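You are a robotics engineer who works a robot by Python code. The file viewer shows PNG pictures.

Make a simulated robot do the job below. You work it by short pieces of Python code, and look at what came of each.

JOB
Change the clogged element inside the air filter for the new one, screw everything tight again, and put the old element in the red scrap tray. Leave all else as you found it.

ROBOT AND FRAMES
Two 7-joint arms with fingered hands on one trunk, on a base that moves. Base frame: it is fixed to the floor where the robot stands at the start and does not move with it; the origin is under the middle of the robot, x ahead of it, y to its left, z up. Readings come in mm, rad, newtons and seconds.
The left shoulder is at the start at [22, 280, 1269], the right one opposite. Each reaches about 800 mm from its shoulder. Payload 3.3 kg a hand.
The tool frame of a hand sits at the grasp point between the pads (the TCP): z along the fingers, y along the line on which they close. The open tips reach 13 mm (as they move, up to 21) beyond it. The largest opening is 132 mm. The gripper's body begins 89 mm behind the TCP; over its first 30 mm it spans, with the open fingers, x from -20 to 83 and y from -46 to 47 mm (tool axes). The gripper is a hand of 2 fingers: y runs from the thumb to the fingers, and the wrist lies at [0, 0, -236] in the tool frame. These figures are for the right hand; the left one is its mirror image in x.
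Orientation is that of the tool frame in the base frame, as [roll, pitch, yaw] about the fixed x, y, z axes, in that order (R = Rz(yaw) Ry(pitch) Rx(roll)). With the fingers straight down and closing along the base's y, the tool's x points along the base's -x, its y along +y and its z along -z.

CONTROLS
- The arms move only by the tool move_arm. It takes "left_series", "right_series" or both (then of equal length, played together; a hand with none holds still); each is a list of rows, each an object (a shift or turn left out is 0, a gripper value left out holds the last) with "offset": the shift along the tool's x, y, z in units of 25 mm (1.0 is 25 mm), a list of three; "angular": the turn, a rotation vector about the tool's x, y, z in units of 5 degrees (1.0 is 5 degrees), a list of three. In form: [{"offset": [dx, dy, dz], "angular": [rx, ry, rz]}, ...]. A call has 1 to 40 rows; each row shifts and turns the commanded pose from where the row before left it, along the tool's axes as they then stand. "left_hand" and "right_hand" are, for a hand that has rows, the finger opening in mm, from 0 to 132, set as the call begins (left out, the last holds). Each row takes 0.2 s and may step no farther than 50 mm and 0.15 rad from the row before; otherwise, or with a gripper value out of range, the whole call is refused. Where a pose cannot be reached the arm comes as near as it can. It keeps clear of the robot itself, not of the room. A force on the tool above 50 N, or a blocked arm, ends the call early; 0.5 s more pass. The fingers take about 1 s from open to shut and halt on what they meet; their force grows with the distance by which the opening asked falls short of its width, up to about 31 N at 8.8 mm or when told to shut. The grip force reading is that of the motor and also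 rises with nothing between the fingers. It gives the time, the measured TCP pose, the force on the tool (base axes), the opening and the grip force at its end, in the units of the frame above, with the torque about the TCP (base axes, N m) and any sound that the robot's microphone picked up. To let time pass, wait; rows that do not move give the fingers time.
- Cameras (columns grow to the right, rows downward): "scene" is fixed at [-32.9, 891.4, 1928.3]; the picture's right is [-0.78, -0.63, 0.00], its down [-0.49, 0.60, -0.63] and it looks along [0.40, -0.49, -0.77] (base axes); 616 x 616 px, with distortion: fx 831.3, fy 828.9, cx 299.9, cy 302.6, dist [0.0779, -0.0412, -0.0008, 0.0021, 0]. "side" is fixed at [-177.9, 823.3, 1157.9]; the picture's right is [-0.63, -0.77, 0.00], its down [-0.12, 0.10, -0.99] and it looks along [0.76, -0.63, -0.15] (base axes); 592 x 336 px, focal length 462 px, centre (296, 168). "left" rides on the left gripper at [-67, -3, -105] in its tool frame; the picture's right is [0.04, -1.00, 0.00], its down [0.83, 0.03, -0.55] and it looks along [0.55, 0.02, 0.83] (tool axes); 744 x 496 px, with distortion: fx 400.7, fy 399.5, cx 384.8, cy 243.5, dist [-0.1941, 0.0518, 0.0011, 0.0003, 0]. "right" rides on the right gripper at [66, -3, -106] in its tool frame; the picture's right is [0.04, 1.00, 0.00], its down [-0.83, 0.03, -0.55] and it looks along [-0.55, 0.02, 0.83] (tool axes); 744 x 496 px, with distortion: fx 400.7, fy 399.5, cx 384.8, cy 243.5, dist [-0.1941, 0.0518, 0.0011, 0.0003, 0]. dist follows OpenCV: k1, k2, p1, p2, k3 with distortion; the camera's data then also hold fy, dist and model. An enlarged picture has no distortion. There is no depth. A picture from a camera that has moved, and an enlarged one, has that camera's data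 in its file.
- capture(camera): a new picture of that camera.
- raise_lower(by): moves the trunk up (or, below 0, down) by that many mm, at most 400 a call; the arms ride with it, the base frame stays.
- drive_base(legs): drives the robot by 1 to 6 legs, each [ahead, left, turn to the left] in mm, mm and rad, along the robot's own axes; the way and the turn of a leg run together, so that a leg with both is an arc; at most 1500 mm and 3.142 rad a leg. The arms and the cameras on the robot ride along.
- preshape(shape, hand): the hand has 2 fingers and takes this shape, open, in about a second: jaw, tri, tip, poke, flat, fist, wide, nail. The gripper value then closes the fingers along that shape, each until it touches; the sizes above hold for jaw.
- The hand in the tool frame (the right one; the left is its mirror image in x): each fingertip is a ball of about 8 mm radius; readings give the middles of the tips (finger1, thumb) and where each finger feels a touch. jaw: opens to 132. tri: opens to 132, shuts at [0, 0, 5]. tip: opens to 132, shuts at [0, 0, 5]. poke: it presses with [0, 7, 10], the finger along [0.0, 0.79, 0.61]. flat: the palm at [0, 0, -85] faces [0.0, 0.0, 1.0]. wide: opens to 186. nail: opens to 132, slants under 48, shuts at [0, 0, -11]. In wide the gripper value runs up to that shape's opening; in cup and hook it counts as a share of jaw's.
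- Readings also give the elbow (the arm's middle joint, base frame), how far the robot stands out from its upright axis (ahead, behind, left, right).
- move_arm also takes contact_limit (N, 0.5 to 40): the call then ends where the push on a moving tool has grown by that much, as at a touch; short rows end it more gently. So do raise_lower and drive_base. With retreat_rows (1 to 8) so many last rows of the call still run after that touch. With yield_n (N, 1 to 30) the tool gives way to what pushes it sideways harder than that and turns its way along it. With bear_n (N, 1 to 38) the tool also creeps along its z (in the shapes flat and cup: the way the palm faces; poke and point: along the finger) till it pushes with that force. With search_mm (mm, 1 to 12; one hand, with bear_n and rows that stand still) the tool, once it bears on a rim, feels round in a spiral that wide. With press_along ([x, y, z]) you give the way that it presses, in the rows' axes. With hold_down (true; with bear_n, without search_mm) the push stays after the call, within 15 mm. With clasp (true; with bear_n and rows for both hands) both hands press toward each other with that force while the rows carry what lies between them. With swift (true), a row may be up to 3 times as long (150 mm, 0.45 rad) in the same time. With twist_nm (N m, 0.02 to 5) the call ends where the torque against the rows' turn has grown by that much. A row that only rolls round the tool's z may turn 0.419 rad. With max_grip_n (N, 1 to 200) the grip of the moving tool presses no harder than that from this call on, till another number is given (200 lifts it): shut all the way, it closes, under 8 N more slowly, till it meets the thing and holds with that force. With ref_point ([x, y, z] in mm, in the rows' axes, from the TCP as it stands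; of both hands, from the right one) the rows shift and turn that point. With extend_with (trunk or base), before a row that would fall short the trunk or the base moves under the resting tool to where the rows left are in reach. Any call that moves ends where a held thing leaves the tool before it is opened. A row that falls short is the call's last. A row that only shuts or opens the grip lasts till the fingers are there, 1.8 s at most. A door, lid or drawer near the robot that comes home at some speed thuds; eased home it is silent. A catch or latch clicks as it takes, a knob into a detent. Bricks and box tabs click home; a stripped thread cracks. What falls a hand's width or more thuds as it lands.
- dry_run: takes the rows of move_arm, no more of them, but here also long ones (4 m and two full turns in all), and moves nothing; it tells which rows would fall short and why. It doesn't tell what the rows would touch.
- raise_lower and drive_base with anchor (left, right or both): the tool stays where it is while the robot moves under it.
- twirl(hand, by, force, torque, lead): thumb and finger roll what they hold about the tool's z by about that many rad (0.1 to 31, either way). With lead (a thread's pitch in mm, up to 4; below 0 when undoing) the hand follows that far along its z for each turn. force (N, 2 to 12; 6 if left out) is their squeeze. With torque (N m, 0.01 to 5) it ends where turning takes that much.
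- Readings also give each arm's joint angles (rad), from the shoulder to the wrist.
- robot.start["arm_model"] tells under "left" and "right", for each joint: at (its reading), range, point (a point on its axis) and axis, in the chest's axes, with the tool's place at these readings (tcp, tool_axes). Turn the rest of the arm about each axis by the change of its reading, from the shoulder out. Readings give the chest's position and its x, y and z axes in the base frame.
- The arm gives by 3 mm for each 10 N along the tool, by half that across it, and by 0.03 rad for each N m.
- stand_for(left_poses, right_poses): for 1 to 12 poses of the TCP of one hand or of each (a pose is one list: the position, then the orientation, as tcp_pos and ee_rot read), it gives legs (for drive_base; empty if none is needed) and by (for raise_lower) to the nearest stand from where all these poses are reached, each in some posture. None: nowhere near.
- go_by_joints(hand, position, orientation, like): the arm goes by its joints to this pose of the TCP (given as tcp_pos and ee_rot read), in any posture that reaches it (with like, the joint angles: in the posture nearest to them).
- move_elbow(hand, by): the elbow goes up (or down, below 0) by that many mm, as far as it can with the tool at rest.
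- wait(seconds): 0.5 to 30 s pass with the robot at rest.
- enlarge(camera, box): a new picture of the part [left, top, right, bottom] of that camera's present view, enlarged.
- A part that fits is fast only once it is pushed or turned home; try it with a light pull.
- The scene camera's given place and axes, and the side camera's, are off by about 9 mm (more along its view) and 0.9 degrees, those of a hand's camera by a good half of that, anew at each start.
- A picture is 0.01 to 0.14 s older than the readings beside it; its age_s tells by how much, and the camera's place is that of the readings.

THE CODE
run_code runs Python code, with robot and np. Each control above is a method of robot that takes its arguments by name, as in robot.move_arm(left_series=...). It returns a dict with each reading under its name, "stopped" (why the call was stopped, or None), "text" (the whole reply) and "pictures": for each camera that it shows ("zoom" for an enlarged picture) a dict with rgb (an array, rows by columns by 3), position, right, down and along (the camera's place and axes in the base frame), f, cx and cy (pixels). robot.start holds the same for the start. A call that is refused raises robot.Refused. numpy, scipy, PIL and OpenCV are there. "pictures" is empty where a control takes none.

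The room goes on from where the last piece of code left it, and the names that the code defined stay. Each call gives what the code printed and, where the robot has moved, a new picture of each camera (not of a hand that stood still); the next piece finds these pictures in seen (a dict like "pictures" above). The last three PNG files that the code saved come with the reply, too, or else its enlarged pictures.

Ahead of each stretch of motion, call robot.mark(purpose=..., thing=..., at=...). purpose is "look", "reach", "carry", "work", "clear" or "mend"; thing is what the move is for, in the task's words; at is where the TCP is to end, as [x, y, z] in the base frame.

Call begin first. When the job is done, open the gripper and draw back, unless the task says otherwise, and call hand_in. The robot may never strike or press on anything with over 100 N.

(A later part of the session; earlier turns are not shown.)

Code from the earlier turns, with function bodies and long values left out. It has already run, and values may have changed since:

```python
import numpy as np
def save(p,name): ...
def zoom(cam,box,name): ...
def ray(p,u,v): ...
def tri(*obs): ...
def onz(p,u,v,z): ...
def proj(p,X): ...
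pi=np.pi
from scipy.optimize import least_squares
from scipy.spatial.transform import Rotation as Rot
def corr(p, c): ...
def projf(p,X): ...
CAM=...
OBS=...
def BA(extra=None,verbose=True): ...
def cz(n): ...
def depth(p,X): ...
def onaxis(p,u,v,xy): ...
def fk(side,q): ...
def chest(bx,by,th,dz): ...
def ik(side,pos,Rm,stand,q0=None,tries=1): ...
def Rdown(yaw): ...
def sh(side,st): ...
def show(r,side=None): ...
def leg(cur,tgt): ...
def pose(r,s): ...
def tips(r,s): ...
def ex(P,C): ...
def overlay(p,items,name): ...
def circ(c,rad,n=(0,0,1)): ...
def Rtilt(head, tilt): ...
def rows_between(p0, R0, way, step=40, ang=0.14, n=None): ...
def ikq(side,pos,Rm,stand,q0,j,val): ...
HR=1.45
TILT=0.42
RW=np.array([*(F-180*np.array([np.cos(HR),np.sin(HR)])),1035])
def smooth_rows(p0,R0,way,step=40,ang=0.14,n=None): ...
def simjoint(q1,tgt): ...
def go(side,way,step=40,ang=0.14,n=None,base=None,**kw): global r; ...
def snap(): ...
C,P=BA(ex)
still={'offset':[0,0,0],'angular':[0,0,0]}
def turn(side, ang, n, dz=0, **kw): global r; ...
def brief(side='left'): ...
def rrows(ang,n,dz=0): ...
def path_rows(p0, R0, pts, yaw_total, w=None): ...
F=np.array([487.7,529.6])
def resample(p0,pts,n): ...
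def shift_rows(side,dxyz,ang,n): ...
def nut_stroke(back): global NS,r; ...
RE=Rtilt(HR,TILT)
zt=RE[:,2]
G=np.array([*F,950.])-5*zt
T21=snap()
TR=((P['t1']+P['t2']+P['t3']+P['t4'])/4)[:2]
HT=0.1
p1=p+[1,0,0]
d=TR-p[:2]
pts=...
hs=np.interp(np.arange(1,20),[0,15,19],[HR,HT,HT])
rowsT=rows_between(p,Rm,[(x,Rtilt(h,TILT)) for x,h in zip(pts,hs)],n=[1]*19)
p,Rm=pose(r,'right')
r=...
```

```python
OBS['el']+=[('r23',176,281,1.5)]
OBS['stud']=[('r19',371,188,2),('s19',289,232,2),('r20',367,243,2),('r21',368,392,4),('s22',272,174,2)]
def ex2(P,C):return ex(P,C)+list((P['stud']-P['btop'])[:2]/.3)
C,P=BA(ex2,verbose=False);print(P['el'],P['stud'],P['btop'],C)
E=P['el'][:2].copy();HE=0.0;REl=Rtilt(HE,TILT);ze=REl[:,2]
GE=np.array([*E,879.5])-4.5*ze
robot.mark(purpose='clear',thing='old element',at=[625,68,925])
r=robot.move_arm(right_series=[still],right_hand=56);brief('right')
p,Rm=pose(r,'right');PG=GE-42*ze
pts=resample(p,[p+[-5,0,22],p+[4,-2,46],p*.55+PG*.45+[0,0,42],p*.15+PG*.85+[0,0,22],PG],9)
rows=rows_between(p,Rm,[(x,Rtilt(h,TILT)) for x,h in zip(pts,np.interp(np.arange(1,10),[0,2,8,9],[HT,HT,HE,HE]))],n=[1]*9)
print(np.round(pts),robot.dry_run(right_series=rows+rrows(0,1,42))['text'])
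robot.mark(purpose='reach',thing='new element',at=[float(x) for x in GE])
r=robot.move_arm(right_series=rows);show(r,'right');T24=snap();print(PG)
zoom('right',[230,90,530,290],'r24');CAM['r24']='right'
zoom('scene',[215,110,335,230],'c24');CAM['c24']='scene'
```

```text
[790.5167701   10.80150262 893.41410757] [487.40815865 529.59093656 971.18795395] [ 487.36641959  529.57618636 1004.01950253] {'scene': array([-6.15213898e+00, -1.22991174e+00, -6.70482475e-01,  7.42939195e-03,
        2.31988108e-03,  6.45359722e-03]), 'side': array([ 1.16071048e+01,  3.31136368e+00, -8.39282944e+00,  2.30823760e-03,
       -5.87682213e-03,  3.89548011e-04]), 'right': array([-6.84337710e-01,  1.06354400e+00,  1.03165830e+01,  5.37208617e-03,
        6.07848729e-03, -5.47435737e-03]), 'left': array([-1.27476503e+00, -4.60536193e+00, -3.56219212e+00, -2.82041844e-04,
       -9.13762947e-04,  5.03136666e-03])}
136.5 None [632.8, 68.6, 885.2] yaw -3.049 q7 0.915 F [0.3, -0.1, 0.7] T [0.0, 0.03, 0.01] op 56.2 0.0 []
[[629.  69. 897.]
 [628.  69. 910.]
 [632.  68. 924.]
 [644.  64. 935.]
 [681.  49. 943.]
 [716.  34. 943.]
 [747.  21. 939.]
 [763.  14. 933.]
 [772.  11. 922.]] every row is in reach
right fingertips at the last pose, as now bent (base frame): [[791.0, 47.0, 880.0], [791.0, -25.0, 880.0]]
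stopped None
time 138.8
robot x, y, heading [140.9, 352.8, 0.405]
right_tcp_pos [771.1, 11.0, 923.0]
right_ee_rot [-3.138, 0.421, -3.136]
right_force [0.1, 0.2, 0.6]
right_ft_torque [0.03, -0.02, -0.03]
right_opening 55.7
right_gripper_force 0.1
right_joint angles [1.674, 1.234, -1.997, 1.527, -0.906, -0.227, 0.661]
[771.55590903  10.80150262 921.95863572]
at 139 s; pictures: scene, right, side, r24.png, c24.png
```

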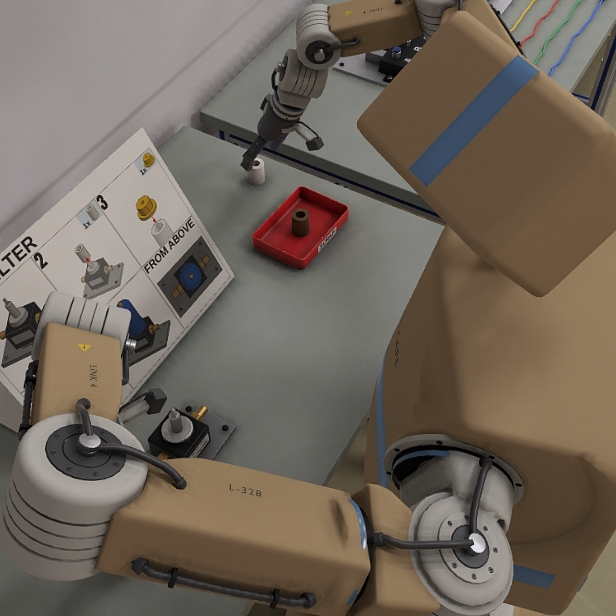

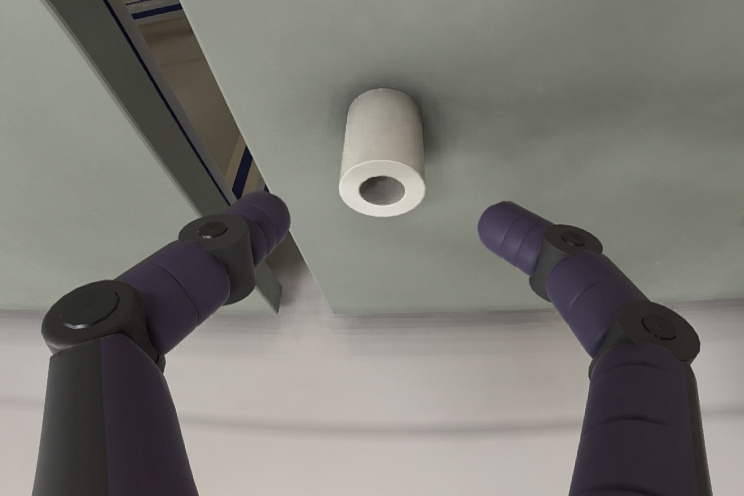

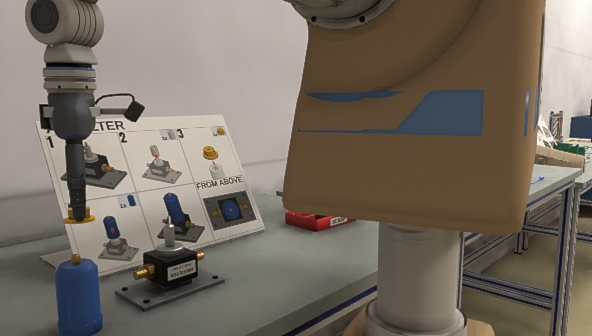

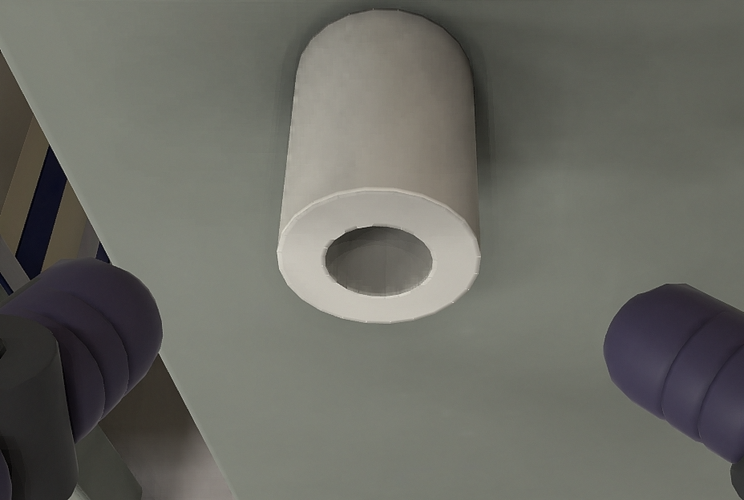

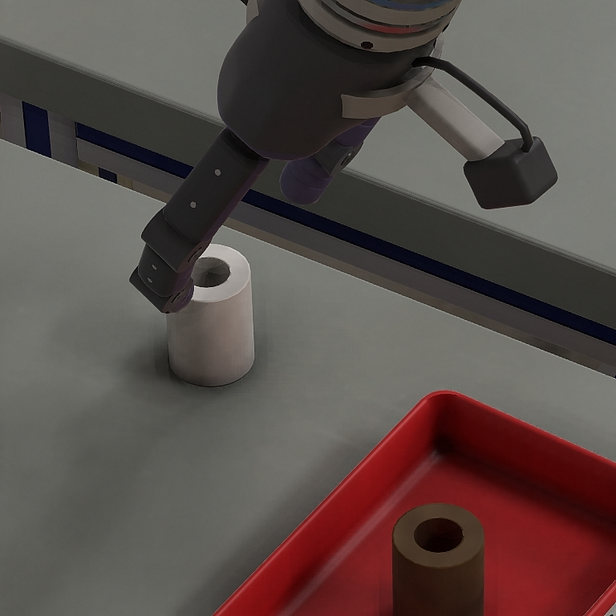

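```python
def fit_ext(p,ext,X0,rad,n=(0,0,1)):
    def f(X):
        uv=np.array([projf(p,x) for x in circ(X,rad,n)])
        return np.array([uv[:,0].min(),uv[:,0].max(),uv[:,1].min(),uv[:,1].max()])-ext
    o=least_squares(f,np.array(X0,float),diff_step=1e-4);return o.x.round(1),o.fun.round(1)
print(fit_ext(cz('r24'),[277,481,187,323],[*E,894],16))
print(fit_ext(cz('r20'),[264,471,135,273],[*F,965],16))
pp=cz('r24');a=onz(pp,379,187,894);b=onz(pp,379,323,894);print((a+b)/2,np.linalg.norm(a-b))
E2=((a+b)/2)[:2]*.6+E*.4;print(E2)
GE=np.array([*E2,879.5])-4.2*ze
go('right',[(GE,REl)],step=12,right_hand=50);brief('right')
r=robot.move_arm(right_series=[still]*3,right_hand=0,max_grip_n=10);brief('right');print(r['right_fingertips'],r['right_touch'])
T25=snap()
zoom('right',[230,110,530,310],'r25');CAM['r25']='right'
```

```text
(array([788.9,  10.2, 893. ]), array([-0.6,  0.6,  0.9, -1. ]))
(array([488.1, 530.2, 964. ]), array([-0.5,  0.5,  0.7, -0.8]))
[787.75  10.15 894.  ] 32.135027617850184
[788.85670804  10.41060105]
140.2 None [789.2, 11.4, 882.4] yaw 3.14 q7 0.63 F [0.4, -0.1, 0.5] T [-0.02, 0.01, 0.0] op 50.4 0.1 []
142.2 None [789.3, 11.2, 882.5] yaw 3.139 q7 0.63 F [0.0, -0.1, 0.3] T [-0.01, 0.04, 0.0] op 25.2 9.6 []
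[[-0.1, 20.2, 4.1], [-0.2, -20.7, 4.7]] [[-0.3, 15.4, 4.8], [0.6, -15.4, 4.8]]
at 142 s; pictures: scene, right, side, r25.png
```

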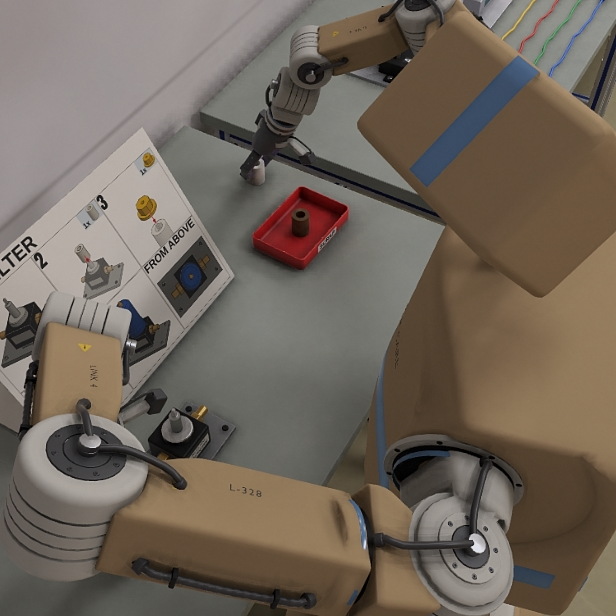

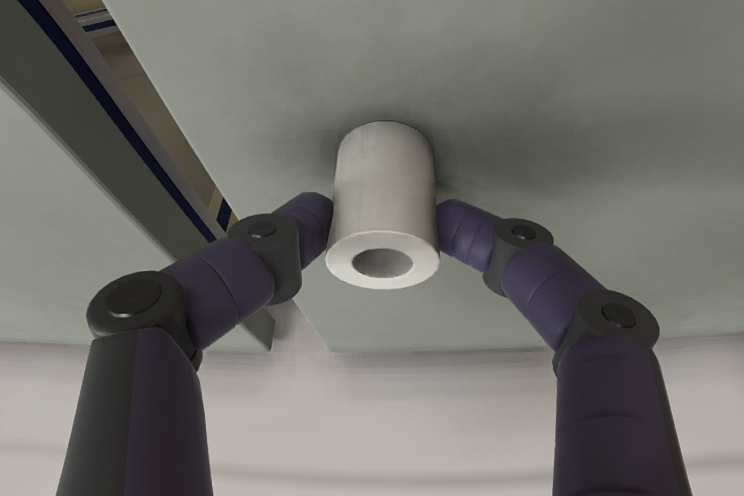

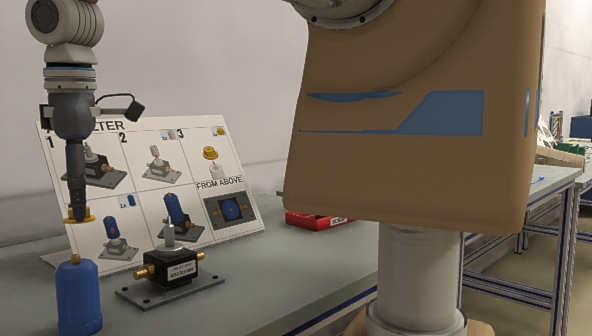

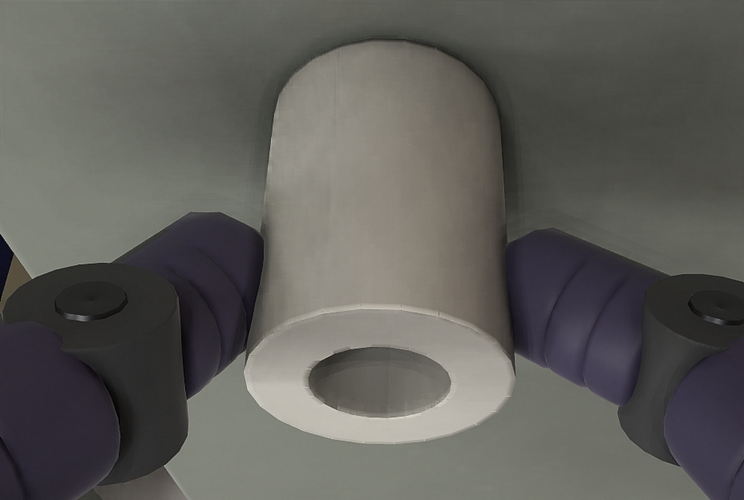

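```python
print(fit_ext(cz('r25'),[245,516,304,444],[*E,894],16),T25['right_tcp_pos'])
print(fit_ext(cz('r21'),[238,512,269,406],[*F,965],16),T21['right_tcp_pos'])
Xn=fit_ext(cz('r25'),[245,516,304,444],[*E,894],16)[0]
p,Rm=pose(r,'right');offT=Rm.T@(Xn-p);print('top of element in tool',offT)
H=np.array([*F,965+55.])-RE@offT;print(H)
robot.mark(purpose='carry',thing='new element',at=[float(H[0]),float(H[1]),float(H[2]-55)])
pts=resample(p,[p+[-2,0,28],[760,25,965],[665,110,1005],[575,255,1022],[515,410,1026],[490,505,1022],H],21)
hs=np.interp(np.arange(1,22),[0,3,18,21],[HE,HE,HR,HR])
rows=rows_between(p,Rm,[(x,Rtilt(h,TILT)) for x,h in zip(pts,hs)],n=[1]*21)
mx=max(np.linalg.norm(x['offset'])*25 for x in rows);print(mx)
if mx>49.5:
    pts=resample(p,[p+[-2,0,28],[760,25,965],[665,110,1005],[575,255,1022],[515,410,1026],[490,505,1022],H],26)
    hs=np.interp(np.arange(1,27),[0,4,22,26],[HE,HE,HR,HR])
    rows=rows_between(p,Rm,[(x,Rtilt(h,TILT)) for x,h in zip(pts,hs)],n=[1]*26)
t=robot.dry_run(right_series=rows)['text'];print(t)
if t.startswith('every'):
    r=robot.move_arm(right_series=rows);show(r,'right');T26=snap()
    zoom('right',[230,60,530,330],'r26');CAM['r26']='right'
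    zoom('side',[120,170,230,260],'s26');CAM['s26']='side'
```

```text
(array([787.9,  10. , 893.9]), array([-0.9,  0.9,  1.6, -2. ])) [789.3, 11.2, 882.5]
(array([486.2, 530.5, 965. ]), array([-0.4,  0.4,  0.7, -0.9])) [485.9, 527.5, 954.0]
top of element in tool [ -3.40591093  -1.17518378 -10.97172338]
[ 486.69773777  531.09560919 1008.59304495]
59.86742036115326
every row is in reach
right fingertips at the last pose, as now bent (base frame): [[466.0, 535.0, 1004.0], [507.0, 530.0, 1004.0]]
stopped None
time 148.5
robot x, y, heading [140.9, 352.8, 0.405]
right_tcp_pos [485.0, 530.0, 1008.5]
right_ee_rot [3.14, 0.425, -1.695]
right_force [0.3, 0.2, 0.2]
right_ft_torque [0.01, -0.02, -0.01]
right_opening 24.7
right_gripper_force 10.2
right_joint angles [1.815, 0.073, -1.789, 1.758, -0.991, -0.07, 0.658]
at 149 s; pictures: scene, right, side, r26.png, s26.png
```

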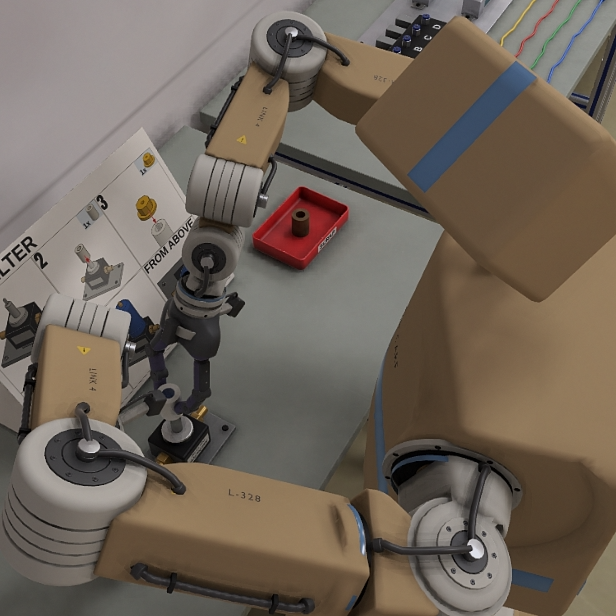

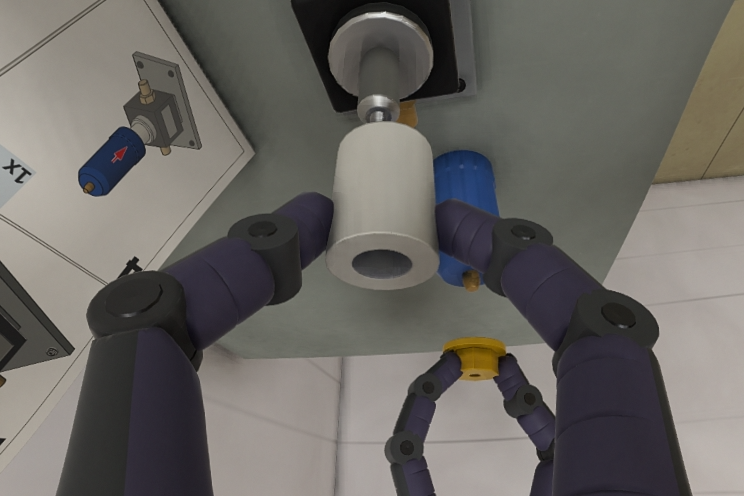

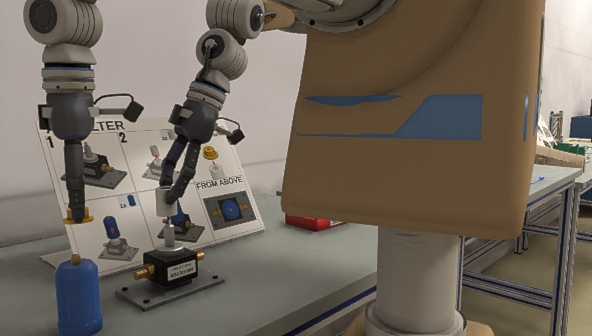

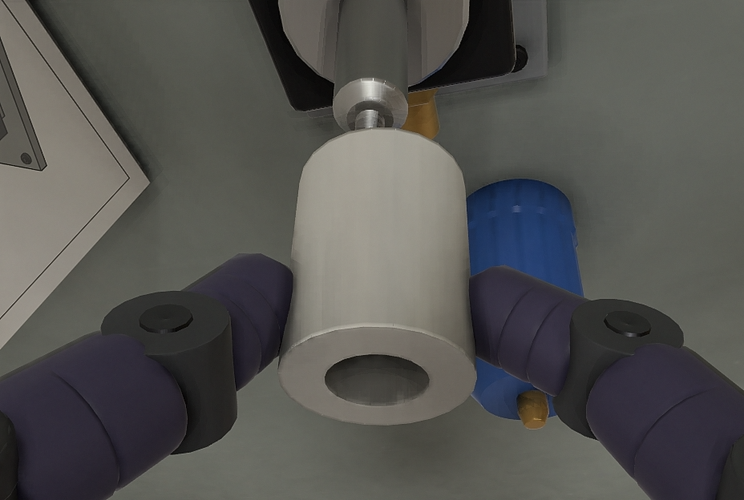

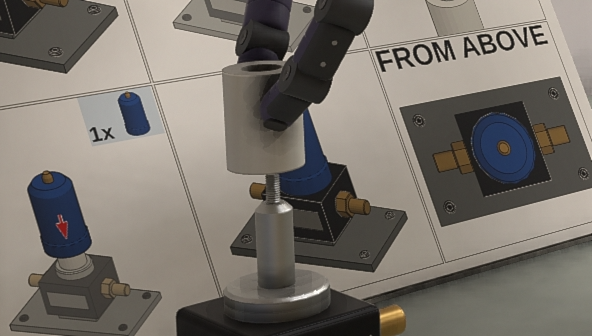

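```python
def lat(p,u,v):
    o,d=ray(p,u,v);h=d[:2]/np.linalg.norm(d[:2]);nrm=np.array([-h[1],h[0]]);return nrm,nrm@o[:2]
def solve2(*obs):
    A=[];b=[]
    for o in obs:
        n_,c_=lat(*o);A.append(n_);b.append(c_)
    return np.linalg.lstsq(np.array(A),np.array(b),rcond=None)[0]
el=solve2((cz('s26'),266,165),(cz('r26'),383,185));stem=solve2((cz('s26'),273.5,210),(cz('r26'),371,103))
elt=solve2((cz('s26'),262.5,67),(cz('r26'),378,378))
print(el,elt,stem,el-stem)
dxy=stem-el
p,Rm=pose(r,'right');print(dxy)
if np.linalg.norm(dxy)<6:
    p1=p+[*dxy,-8]
    r=robot.move_arm(right_series=rows_between(p,Rm,[(p1,Rm),(p1+[0,0,-54],Rm)],n=[2,11]),contact_limit=5);brief('right')
    zoom('right',[230,60,530,330],'r27');CAM['r27']='right'
    zoom('side',[120,170,230,260],'s27');CAM['s27']='side'
```

```text
[483.75033507 533.83446083] [483.86033656 533.42265649] [486.29306913 530.31805077] [-2.54273407  3.51641007]
[ 2.54273407 -3.51641007]
151.7 stopped in row 13 (right hand): the force on the tool changed by as much as was asked; the commanded pose now lies on the row's line, as far along as the tool got [487.2, 527.7, 954.7] yaw -1.694 q7 0.574 F [0.4, -0.1, 0.7] T [-0.01, 0.0, 0.03] op 24.5 9.7 []
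at 152 s; pictures: scene, right, side, r27.png, s27.png
```

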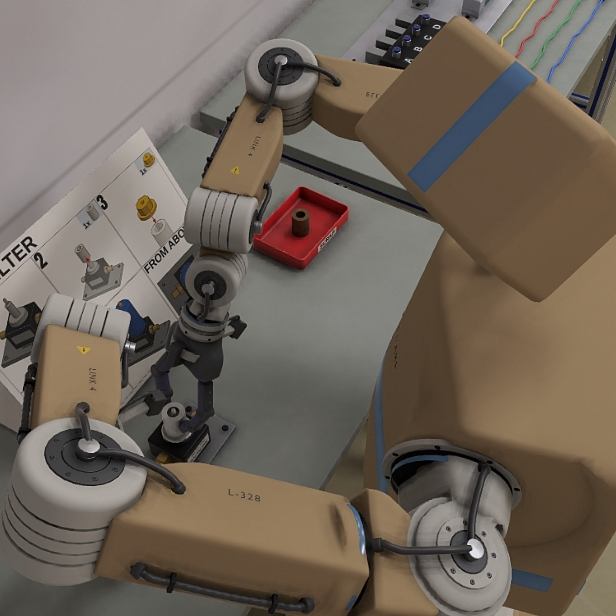

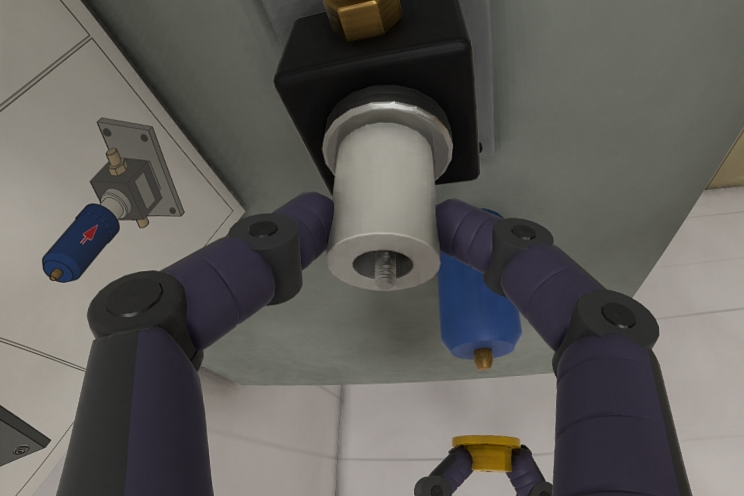

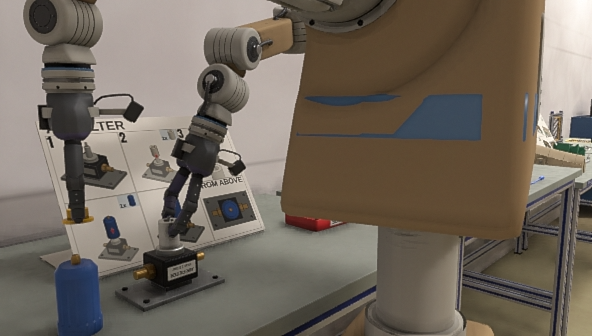

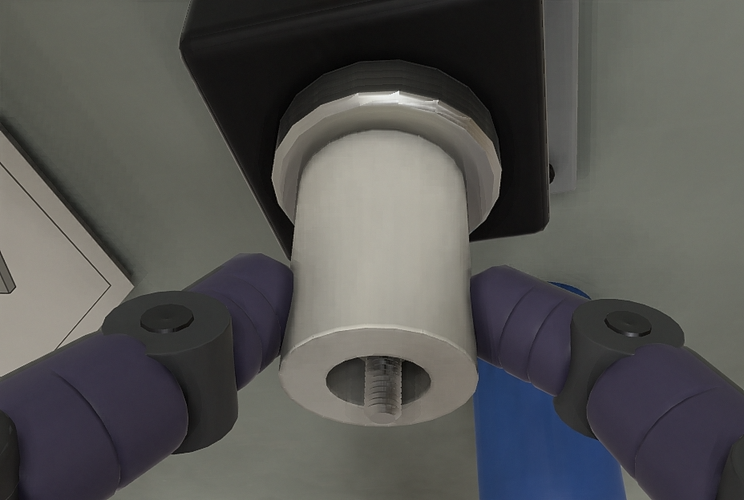

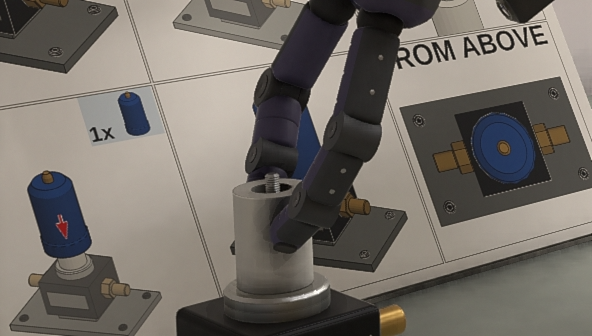

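```python
robot.mark(purpose='clear',thing='new element',at=[float(x) for x in RW])
r=robot.move_arm(right_series=[still],right_hand=58);brief('right')
pR,RR=pose(r,'right');pL,RL=pose(r,'left')
ptsR=resample(pR,[pR-25*zt,pR-55*zt+[-2,-15,0],(pR+RW)/2+[0,0,30],RW],8).tolist()+[RW]*3
rowsR=rows_between(pR,RR,[(x,RE) for x in ptsR],n=[1]*11)
HN=np.array([*F,995.])
ptsL=[pL]*3+resample(pL,[pL*.75+HN*.25+[0,0,5],pL*.3+HN*.7+[0,0,13],HN+[0,0,8],HN],8).tolist()
rowsL=path_rows(pL,RL,ptsL,0.36,w=[0,0,0,1,1,1,1,1,1,0,0])
print(robot.dry_run(left_series=rowsL,right_series=rowsR)['text'])
robot.mark(purpose='carry',thing='nut',at=[float(F[0]),float(F[1]),988])
r=robot.move_arm(left_series=rowsL,right_series=rowsR);show(r);print(r['left_fingertips'],r['left_touch'])
T28=snap()
zoom('right',[320,260,430,360],'r28');CAM['r28']='right'
zoom('left',[290,140,490,300],'l28');CAM['l28']='left'
zoom('side',[130,185,210,245],'s28');CAM['s28']='side'
```

```text
152.8 None [487.1, 527.9, 954.5] yaw -1.694 q7 0.574 F [0.5, 0.6, 0.7] T [-0.03, 0.0, -0.02] op 57.2 0.1 []
every row is in reach
left fingertips at the last pose, as now bent (base frame): [[503.0, 532.0, 990.0], [469.0, 528.0, 991.0]]
right fingertips at the last pose, as now bent (base frame): [[432.0, 357.0, 1030.0], [505.0, 348.0, 1032.0]]
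stopped None
time 156.2
robot x, y, heading [140.9, 352.8, 0.405]
left_tcp_pos [486.8, 530.1, 993.4]
left_ee_rot [-3.137, -0.002, 1.676]
left_force [-0.5, -0.8, -0.1]
left_ft_torque [-0.04, -0.03, 0.02]
left_opening 17.1
left_gripper_force 11.5
left_joint angles [1.861, -0.136, -1.89, 1.339, -1.285, 0.349, 2.756]
right_tcp_pos [466.8, 348.6, 1037.1]
right_ee_rot [-3.137, 0.417, -1.692]
right_force [-0.1, -0.1, 0.5]
right_ft_torque [0.01, 0.03, 0.02]
right_opening 57.3
right_gripper_force 0.1
right_joint angles [1.936, 0.63, -1.735, 2.494, -1.093, -0.105, 0.829]
[[0.8, 15.4, 5.0], [-0.6, -18.3, 3.9]] [[-0.1, 14.3, 5.4], [-0.2, -11.8, 5.1]]
at 156 s; pictures: scene, right, left, side, r28.png, l28.png, s28.png
```

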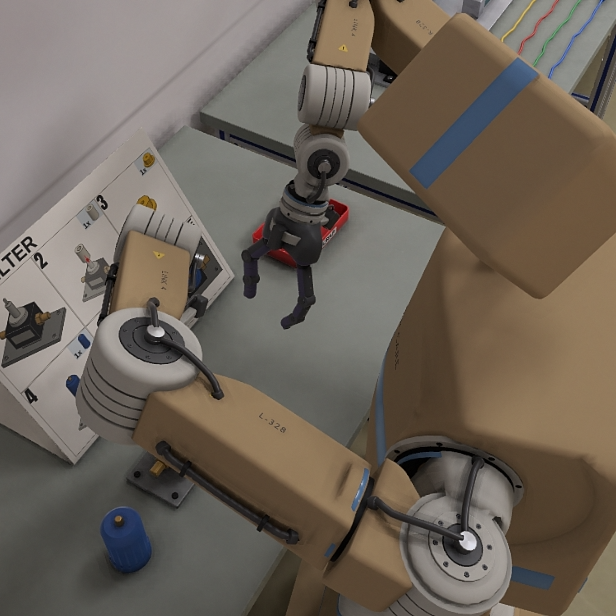

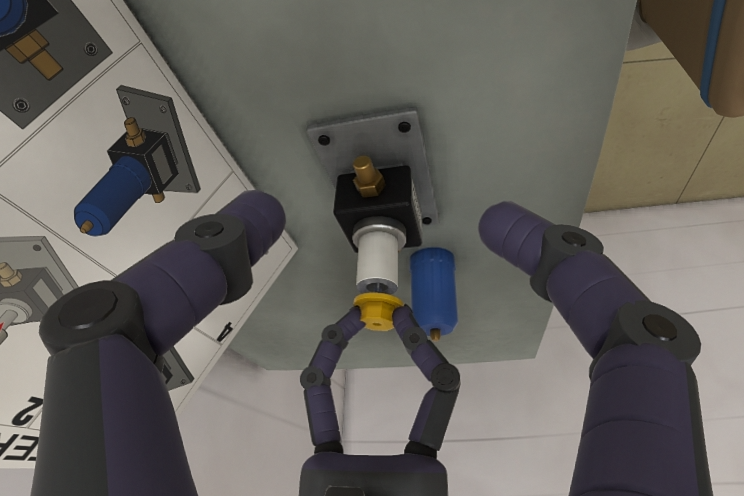

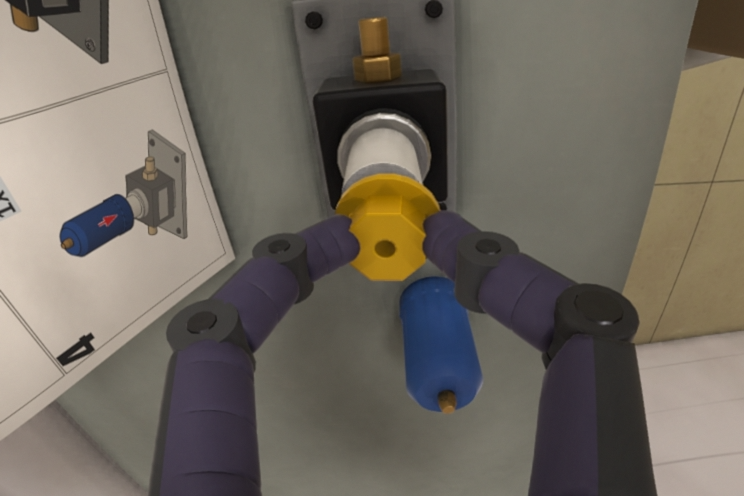

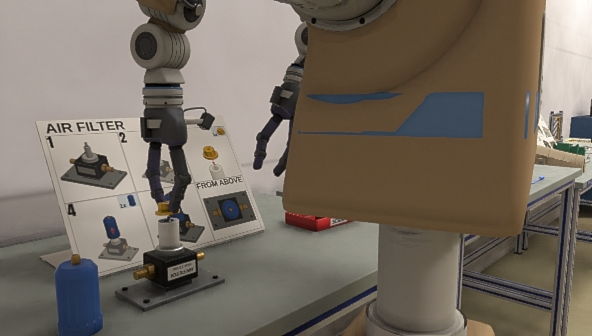

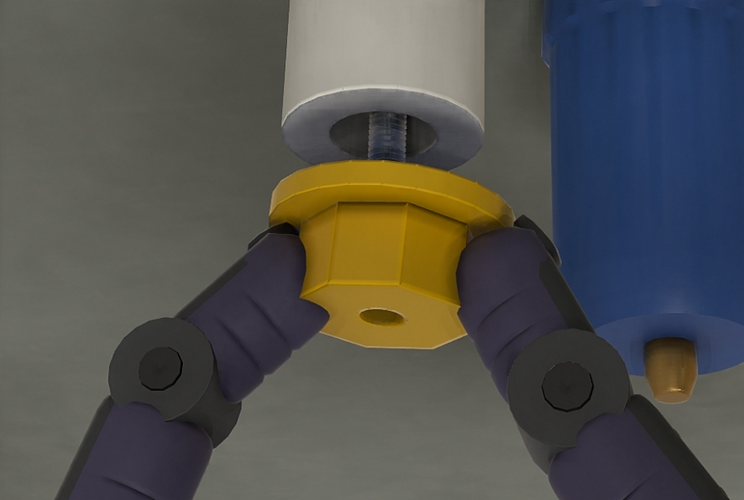

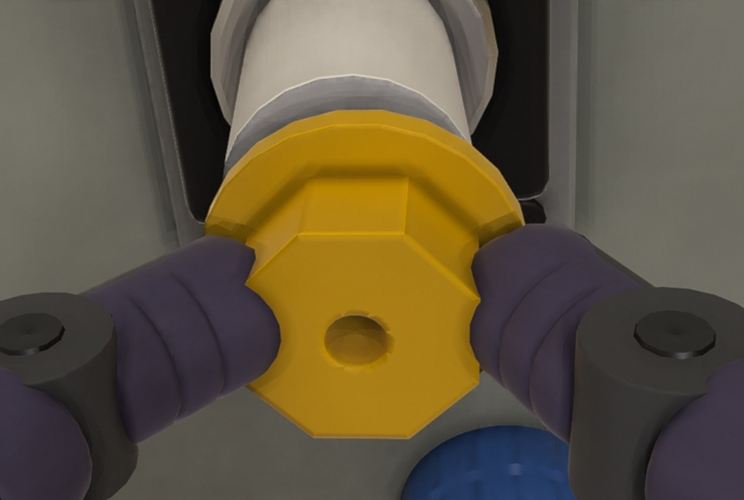

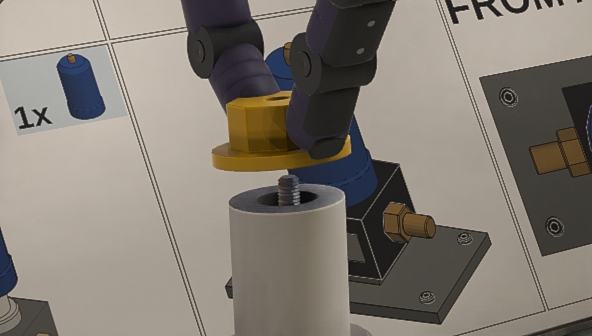

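```python
def nutpts(x):
    Rn=Rot.from_rotvec([x[3],x[4],0]).as_matrix()@Rot.from_euler('z',x[5]).as_matrix()
    top=np.array(x[:3]);c=lambda k,h:top+Rn@np.array([14*np.cos(k*pi/4),14*np.sin(k*pi/4),-h])
    return top,Rn,c
def fitnut(views,x0):
    def f(x):
        top,Rn,c=nutpts(x);res=[]
        for nm,hole,corners,bases,ext in views:
            p=cz(nm);o=x[6:8] if nm[0]=='l' else np.zeros(2)
            res+=list(projf(p,top)+o-hole)
            for h,lst in ((0,corners),(x[8],bases)):
                uv=np.array([projf(p,c(k,h)) for k in range(8)])+o
                for q in lst:res+=list(uv[np.argmin(np.linalg.norm(uv-q,axis=1))]-q)
            uv=np.array([projf(p,y) for h in (x[8],x[8]+x[9]) for y in circ(top-h*Rn[:,2],19,Rn[:,2])])+o
            e=[uv[:,0].min(),uv[:,0].max(),uv[:,1].min(),uv[:,1].max()]
            res+=[e[i]-ext[i] for i in range(4) if ext[i] is not None]
        res+=list(x[6:8]/6)+[(x[8]-13)/.3,(x[9]-3.3)/.2]
        return np.array(res)
    o=least_squares(f,x0,x_scale=[1,1,1,.02,.02,.02,3,3,.5,.5]);return o.x,o.fun
views=[('l28',(358,341),[(298,235),(403,233),(479,378),(409,437),(314,438)],[(312,179),(407,177)],[205,525,110,None]),
       ('r28',(381,317),[(329,281),(400,284),(435,349),(365,346)],[(337,202),(408,204)],[269,517,159,None]),
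       ('s28',(279,98),[],[],[212,352,None,170])]
x,fun=fitnut(views,np.array([486,531,993,0,0,np.radians(6+22.5),0,0,13,3.3]))
top,Rn,_=nutpts(x);print(x.round(3),fun.round(1));bot=top-(x[8]+x[9])*Rn[:,2]
print('axis',Rn[:,2],'tilt',np.degrees(np.arccos(Rn[2,2])),'bottom',bot)
stud=solve2((cz('s28'),288.5,182),(cz('r28'),387,135));print('stud',stud,onaxis(cz('s28'),288,177,stud))
print('tcp',pose(r,'left'))
```

```text
[ 4.88388e+02  5.31796e+02  9.94586e+02 -2.00000e-03  7.10000e-02
  5.05000e-01  3.32600e+00 -1.75450e+01  1.26620e+01  3.89900e+00] [-1.4  0.2 -1.4  0.5  0.6  1.3  0.5  3.8  1.7 -0.4  0.8 -1.7 -2.7 -1.8
  0.8 -1.3 -6.1  6.9 -0.   1.7 -1.5 -0.6  0.3  0.5 -1.6 -1.5 -1.5  1.2
  0.1  1.5 -0.8  1.  -2.4 -1.  -0.4  0.4 -2.7 -2.9 -2.8 -2.  -3.3  0.6
 -2.9 -1.1  3. ]
axis [0.07139445 0.00163305 0.99744682] tilt 4.095156496571638 bottom [487.20575015 531.76901136 978.06812701]
stud [488.41452582 529.30947716] (np.float64(970.5), -0.1)
tcp (array([486.8, 530.1, 993.4]), array([[-0.10500951,  0.99445974, -0.00477726],
       [ 0.99446921,  0.10501775,  0.00150665],
       [ 0.002     , -0.00459263, -0.99998745]]))
at 156 s; pictures: none, as the robot has not moved
```

```python
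v16=[('l16',(369,333),[(313,227),(418,225),(485,371),(419,428),(325,430)],[(316,170),(413,170)],[206,526,101,None]),
     ('r16',(366,357),[(351,330),(406,333),(390,383),(331,379)],[(352,269),(407,273)],[275,463,237,None])]
x0=np.array([487.5,529.6,985,0,0,np.radians(8.5),0,0,13,3.3])
x16,fun=fitnut(v16,x0);print(x16.round(3),fun.round(1))
t_,R_,_=nutpts(x16);print('tilt',np.degrees(np.arccos(R_[2,2])),R_[:,2])
v15=[('l15',(372,330),[(316,224),(421,222),(487,370),(423,425),(330,428)],[(318,169),(417,167)],[209,529,100,None]),
     ('r15',(369,350),[(353,323),(407,326),(391,376),(333,373)],[(354,262),(408,267)],[277,465,230,None])]
x15,fun=fitnut(v15,x0);print(x15.round(3))
t_,R_,_=nutpts(x15);print('tilt',np.degrees(np.arccos(R_[2,2])),R_[:,2])
xx,fun=fitnut(views[:2],x);print(xx.round(3))
for nm in ('l28','r28','s28'):
    top,Rn,c=nutpts(x)
    overlay(cz(nm),[([c(k,0) for k in range(9)],'red'),(circ(top-x[8]*Rn[:,2],19,Rn[:,2]),'red'),(circ(bot,19,Rn[:,2]),'red'),(circ(bot,3.2,Rn[:,2]),'cyan'),(circ([*stud,970.5],3),'lime')],'ov'+nm)
```

```text
[ 4.87084e+02  5.31581e+02  9.83890e+02  9.00000e-03 -4.00000e-03
  1.37000e-01 -7.04700e+00 -9.52000e+00  1.30820e+01  3.82500e+00] [-0.5 -0.3 -0.1  1.6  0.4  0.5  2.6 -1.  -0.6 -1.7 -1.3 -1.2 -0.6  0.9
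 -0.7 -1.9 -3.2  4.2  3.5  2.1  0.6 -0.2 -1.   0.2  0.6 -5.8  1.   1.5
  1.   0.8 -2.  -0.1 -1.2  0.8  0.3  0.1 -1.2 -1.6  0.3  2.6]
tilt 0.5678715936288427 [-0.00372577 -0.00918411  0.99995088]
[ 4.86909e+02  5.30885e+02  9.82404e+02  2.10000e-02  3.00000e-03
  1.36000e-01 -1.52180e+01 -2.45040e+01  1.29270e+01  3.76700e+00]
tilt 1.205433781343226 [ 0.00311911 -0.02080472  0.99977869]
[ 4.88610e+02  5.33401e+02  9.94104e+02  1.30000e-02  7.10000e-02
  5.05000e-01  6.40400e+00 -2.77820e+01  1.27990e+01  3.83500e+00]
at 156 s; pictures: ovl28.png, ovr28.png, ovs28.png
```

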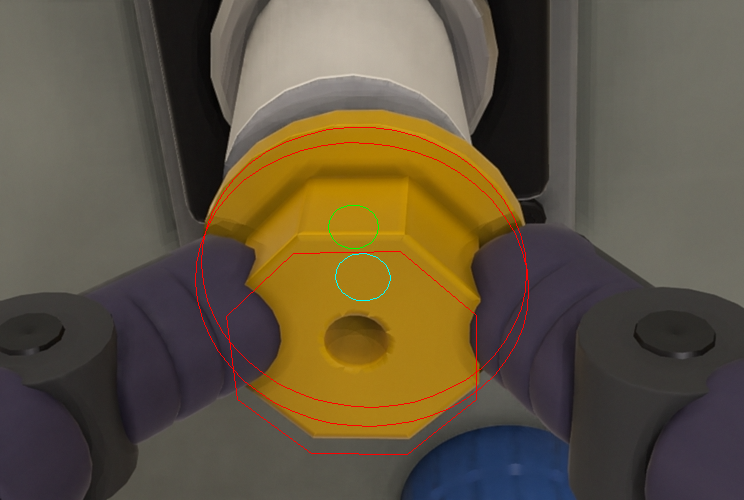

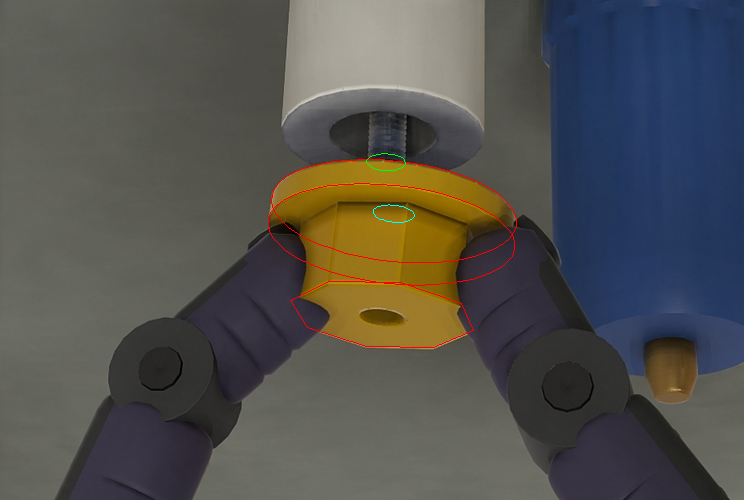

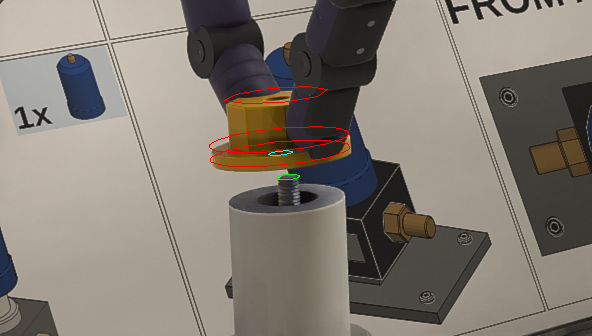

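```python
p,Rm=pose(r,'left');dR=Rot.from_rotvec([0,-0.066,0]).as_matrix()
b0=bot.copy();b1=b0+[1.2,-2.3,-4.2]
p1=b1+dR@(p-b0);print(p1)
r=robot.move_arm(left_series=rows_between(p,Rm,[(p1,dR@Rm)],n=[3]));brief();print(r['left_fingertips'],r['left_touch'],r['left_ee_rot'])
T29=snap()
zoom('right',[320,260,430,360],'r29');CAM['r29']='right'
zoom('left',[290,140,490,300],'l29');CAM['l29']='left'
zoom('side',[130,185,210,245],'s29');CAM['s29']='side'
```

```text
[486.98971427 527.8        989.13985923]
157.1 None [486.5, 527.7, 990.9] yaw 1.68 q7 2.852 F [-0.2, 0.7, -0.7] T [-0.03, 0.0, 0.02] op 17.1 11.6 []
[[0.8, 15.4, 5.0], [-0.6, -18.3, 3.9]] [[0.0, 14.1, 6.4], [0.0, -11.6, 5.3]] [3.078, 0.006, 1.68]
at 157 s; pictures: scene, left, side, r29.png, l29.png, s29.png
```

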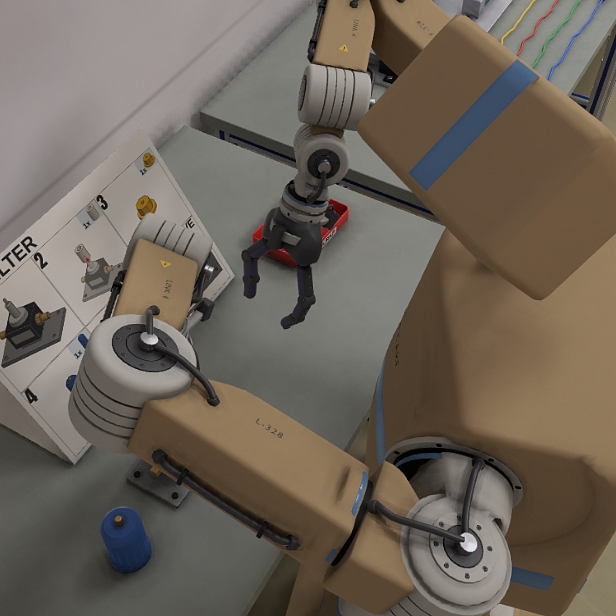

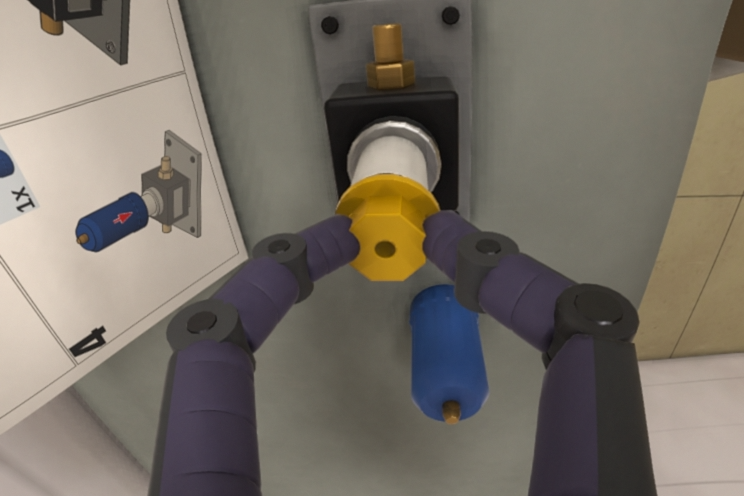

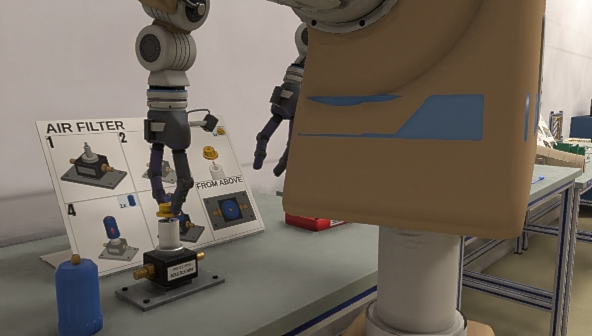

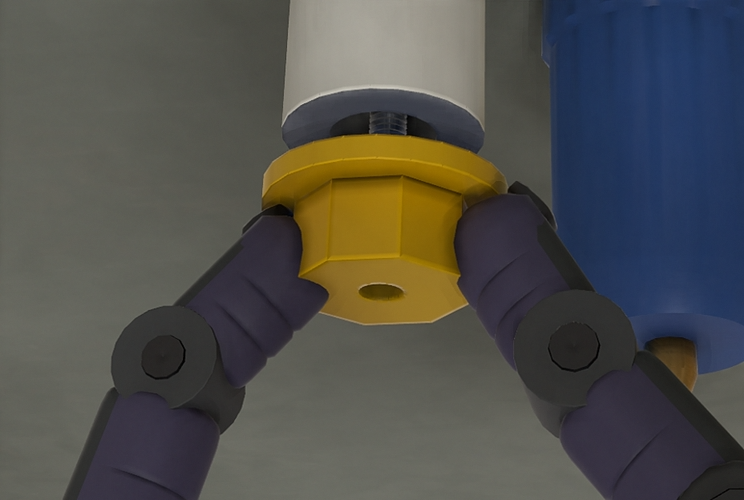

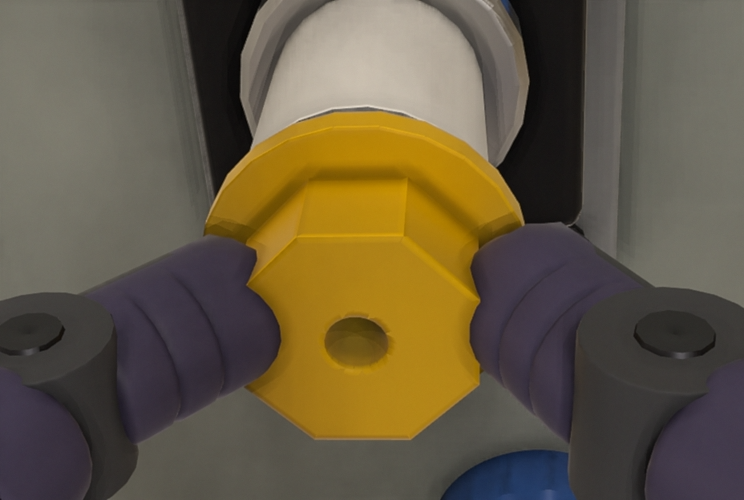

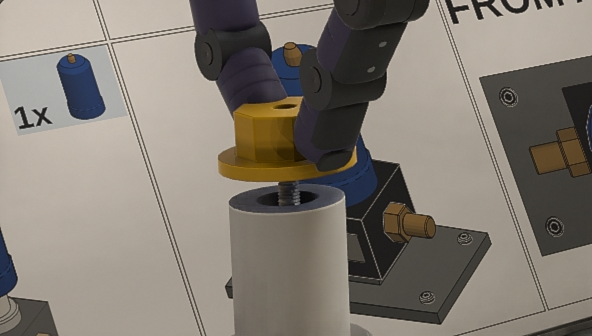

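```python
p,Rm=pose(r,'left')
r=robot.move_arm(left_series=rows_between(p,Rm,[(p+[0,0,-8],Rm)],n=[5]),contact_limit=3);brief()
T30=snap()
zoom('right',[320,260,430,360],'r30');CAM['r30']='right'
zoom('side',[130,185,210,245],'s30');CAM['s30']='side'
zoom('left',[290,140,490,300],'l30');CAM['l30']='left'
```

```text
158.6 stopped in row 5 (left hand): the force on the tool changed by as much as was asked; the commanded pose now lies on the row's line, as far along as the tool got [488.2, 528.5, 986.1] yaw 1.682 q7 2.85 F [-1.2, 0.6, -0.2] T [0.02, -0.01, 0.03] op 18.1 12.2 []
at 159 s; pictures: scene, left, side, r30.png, s30.png, l30.png
```

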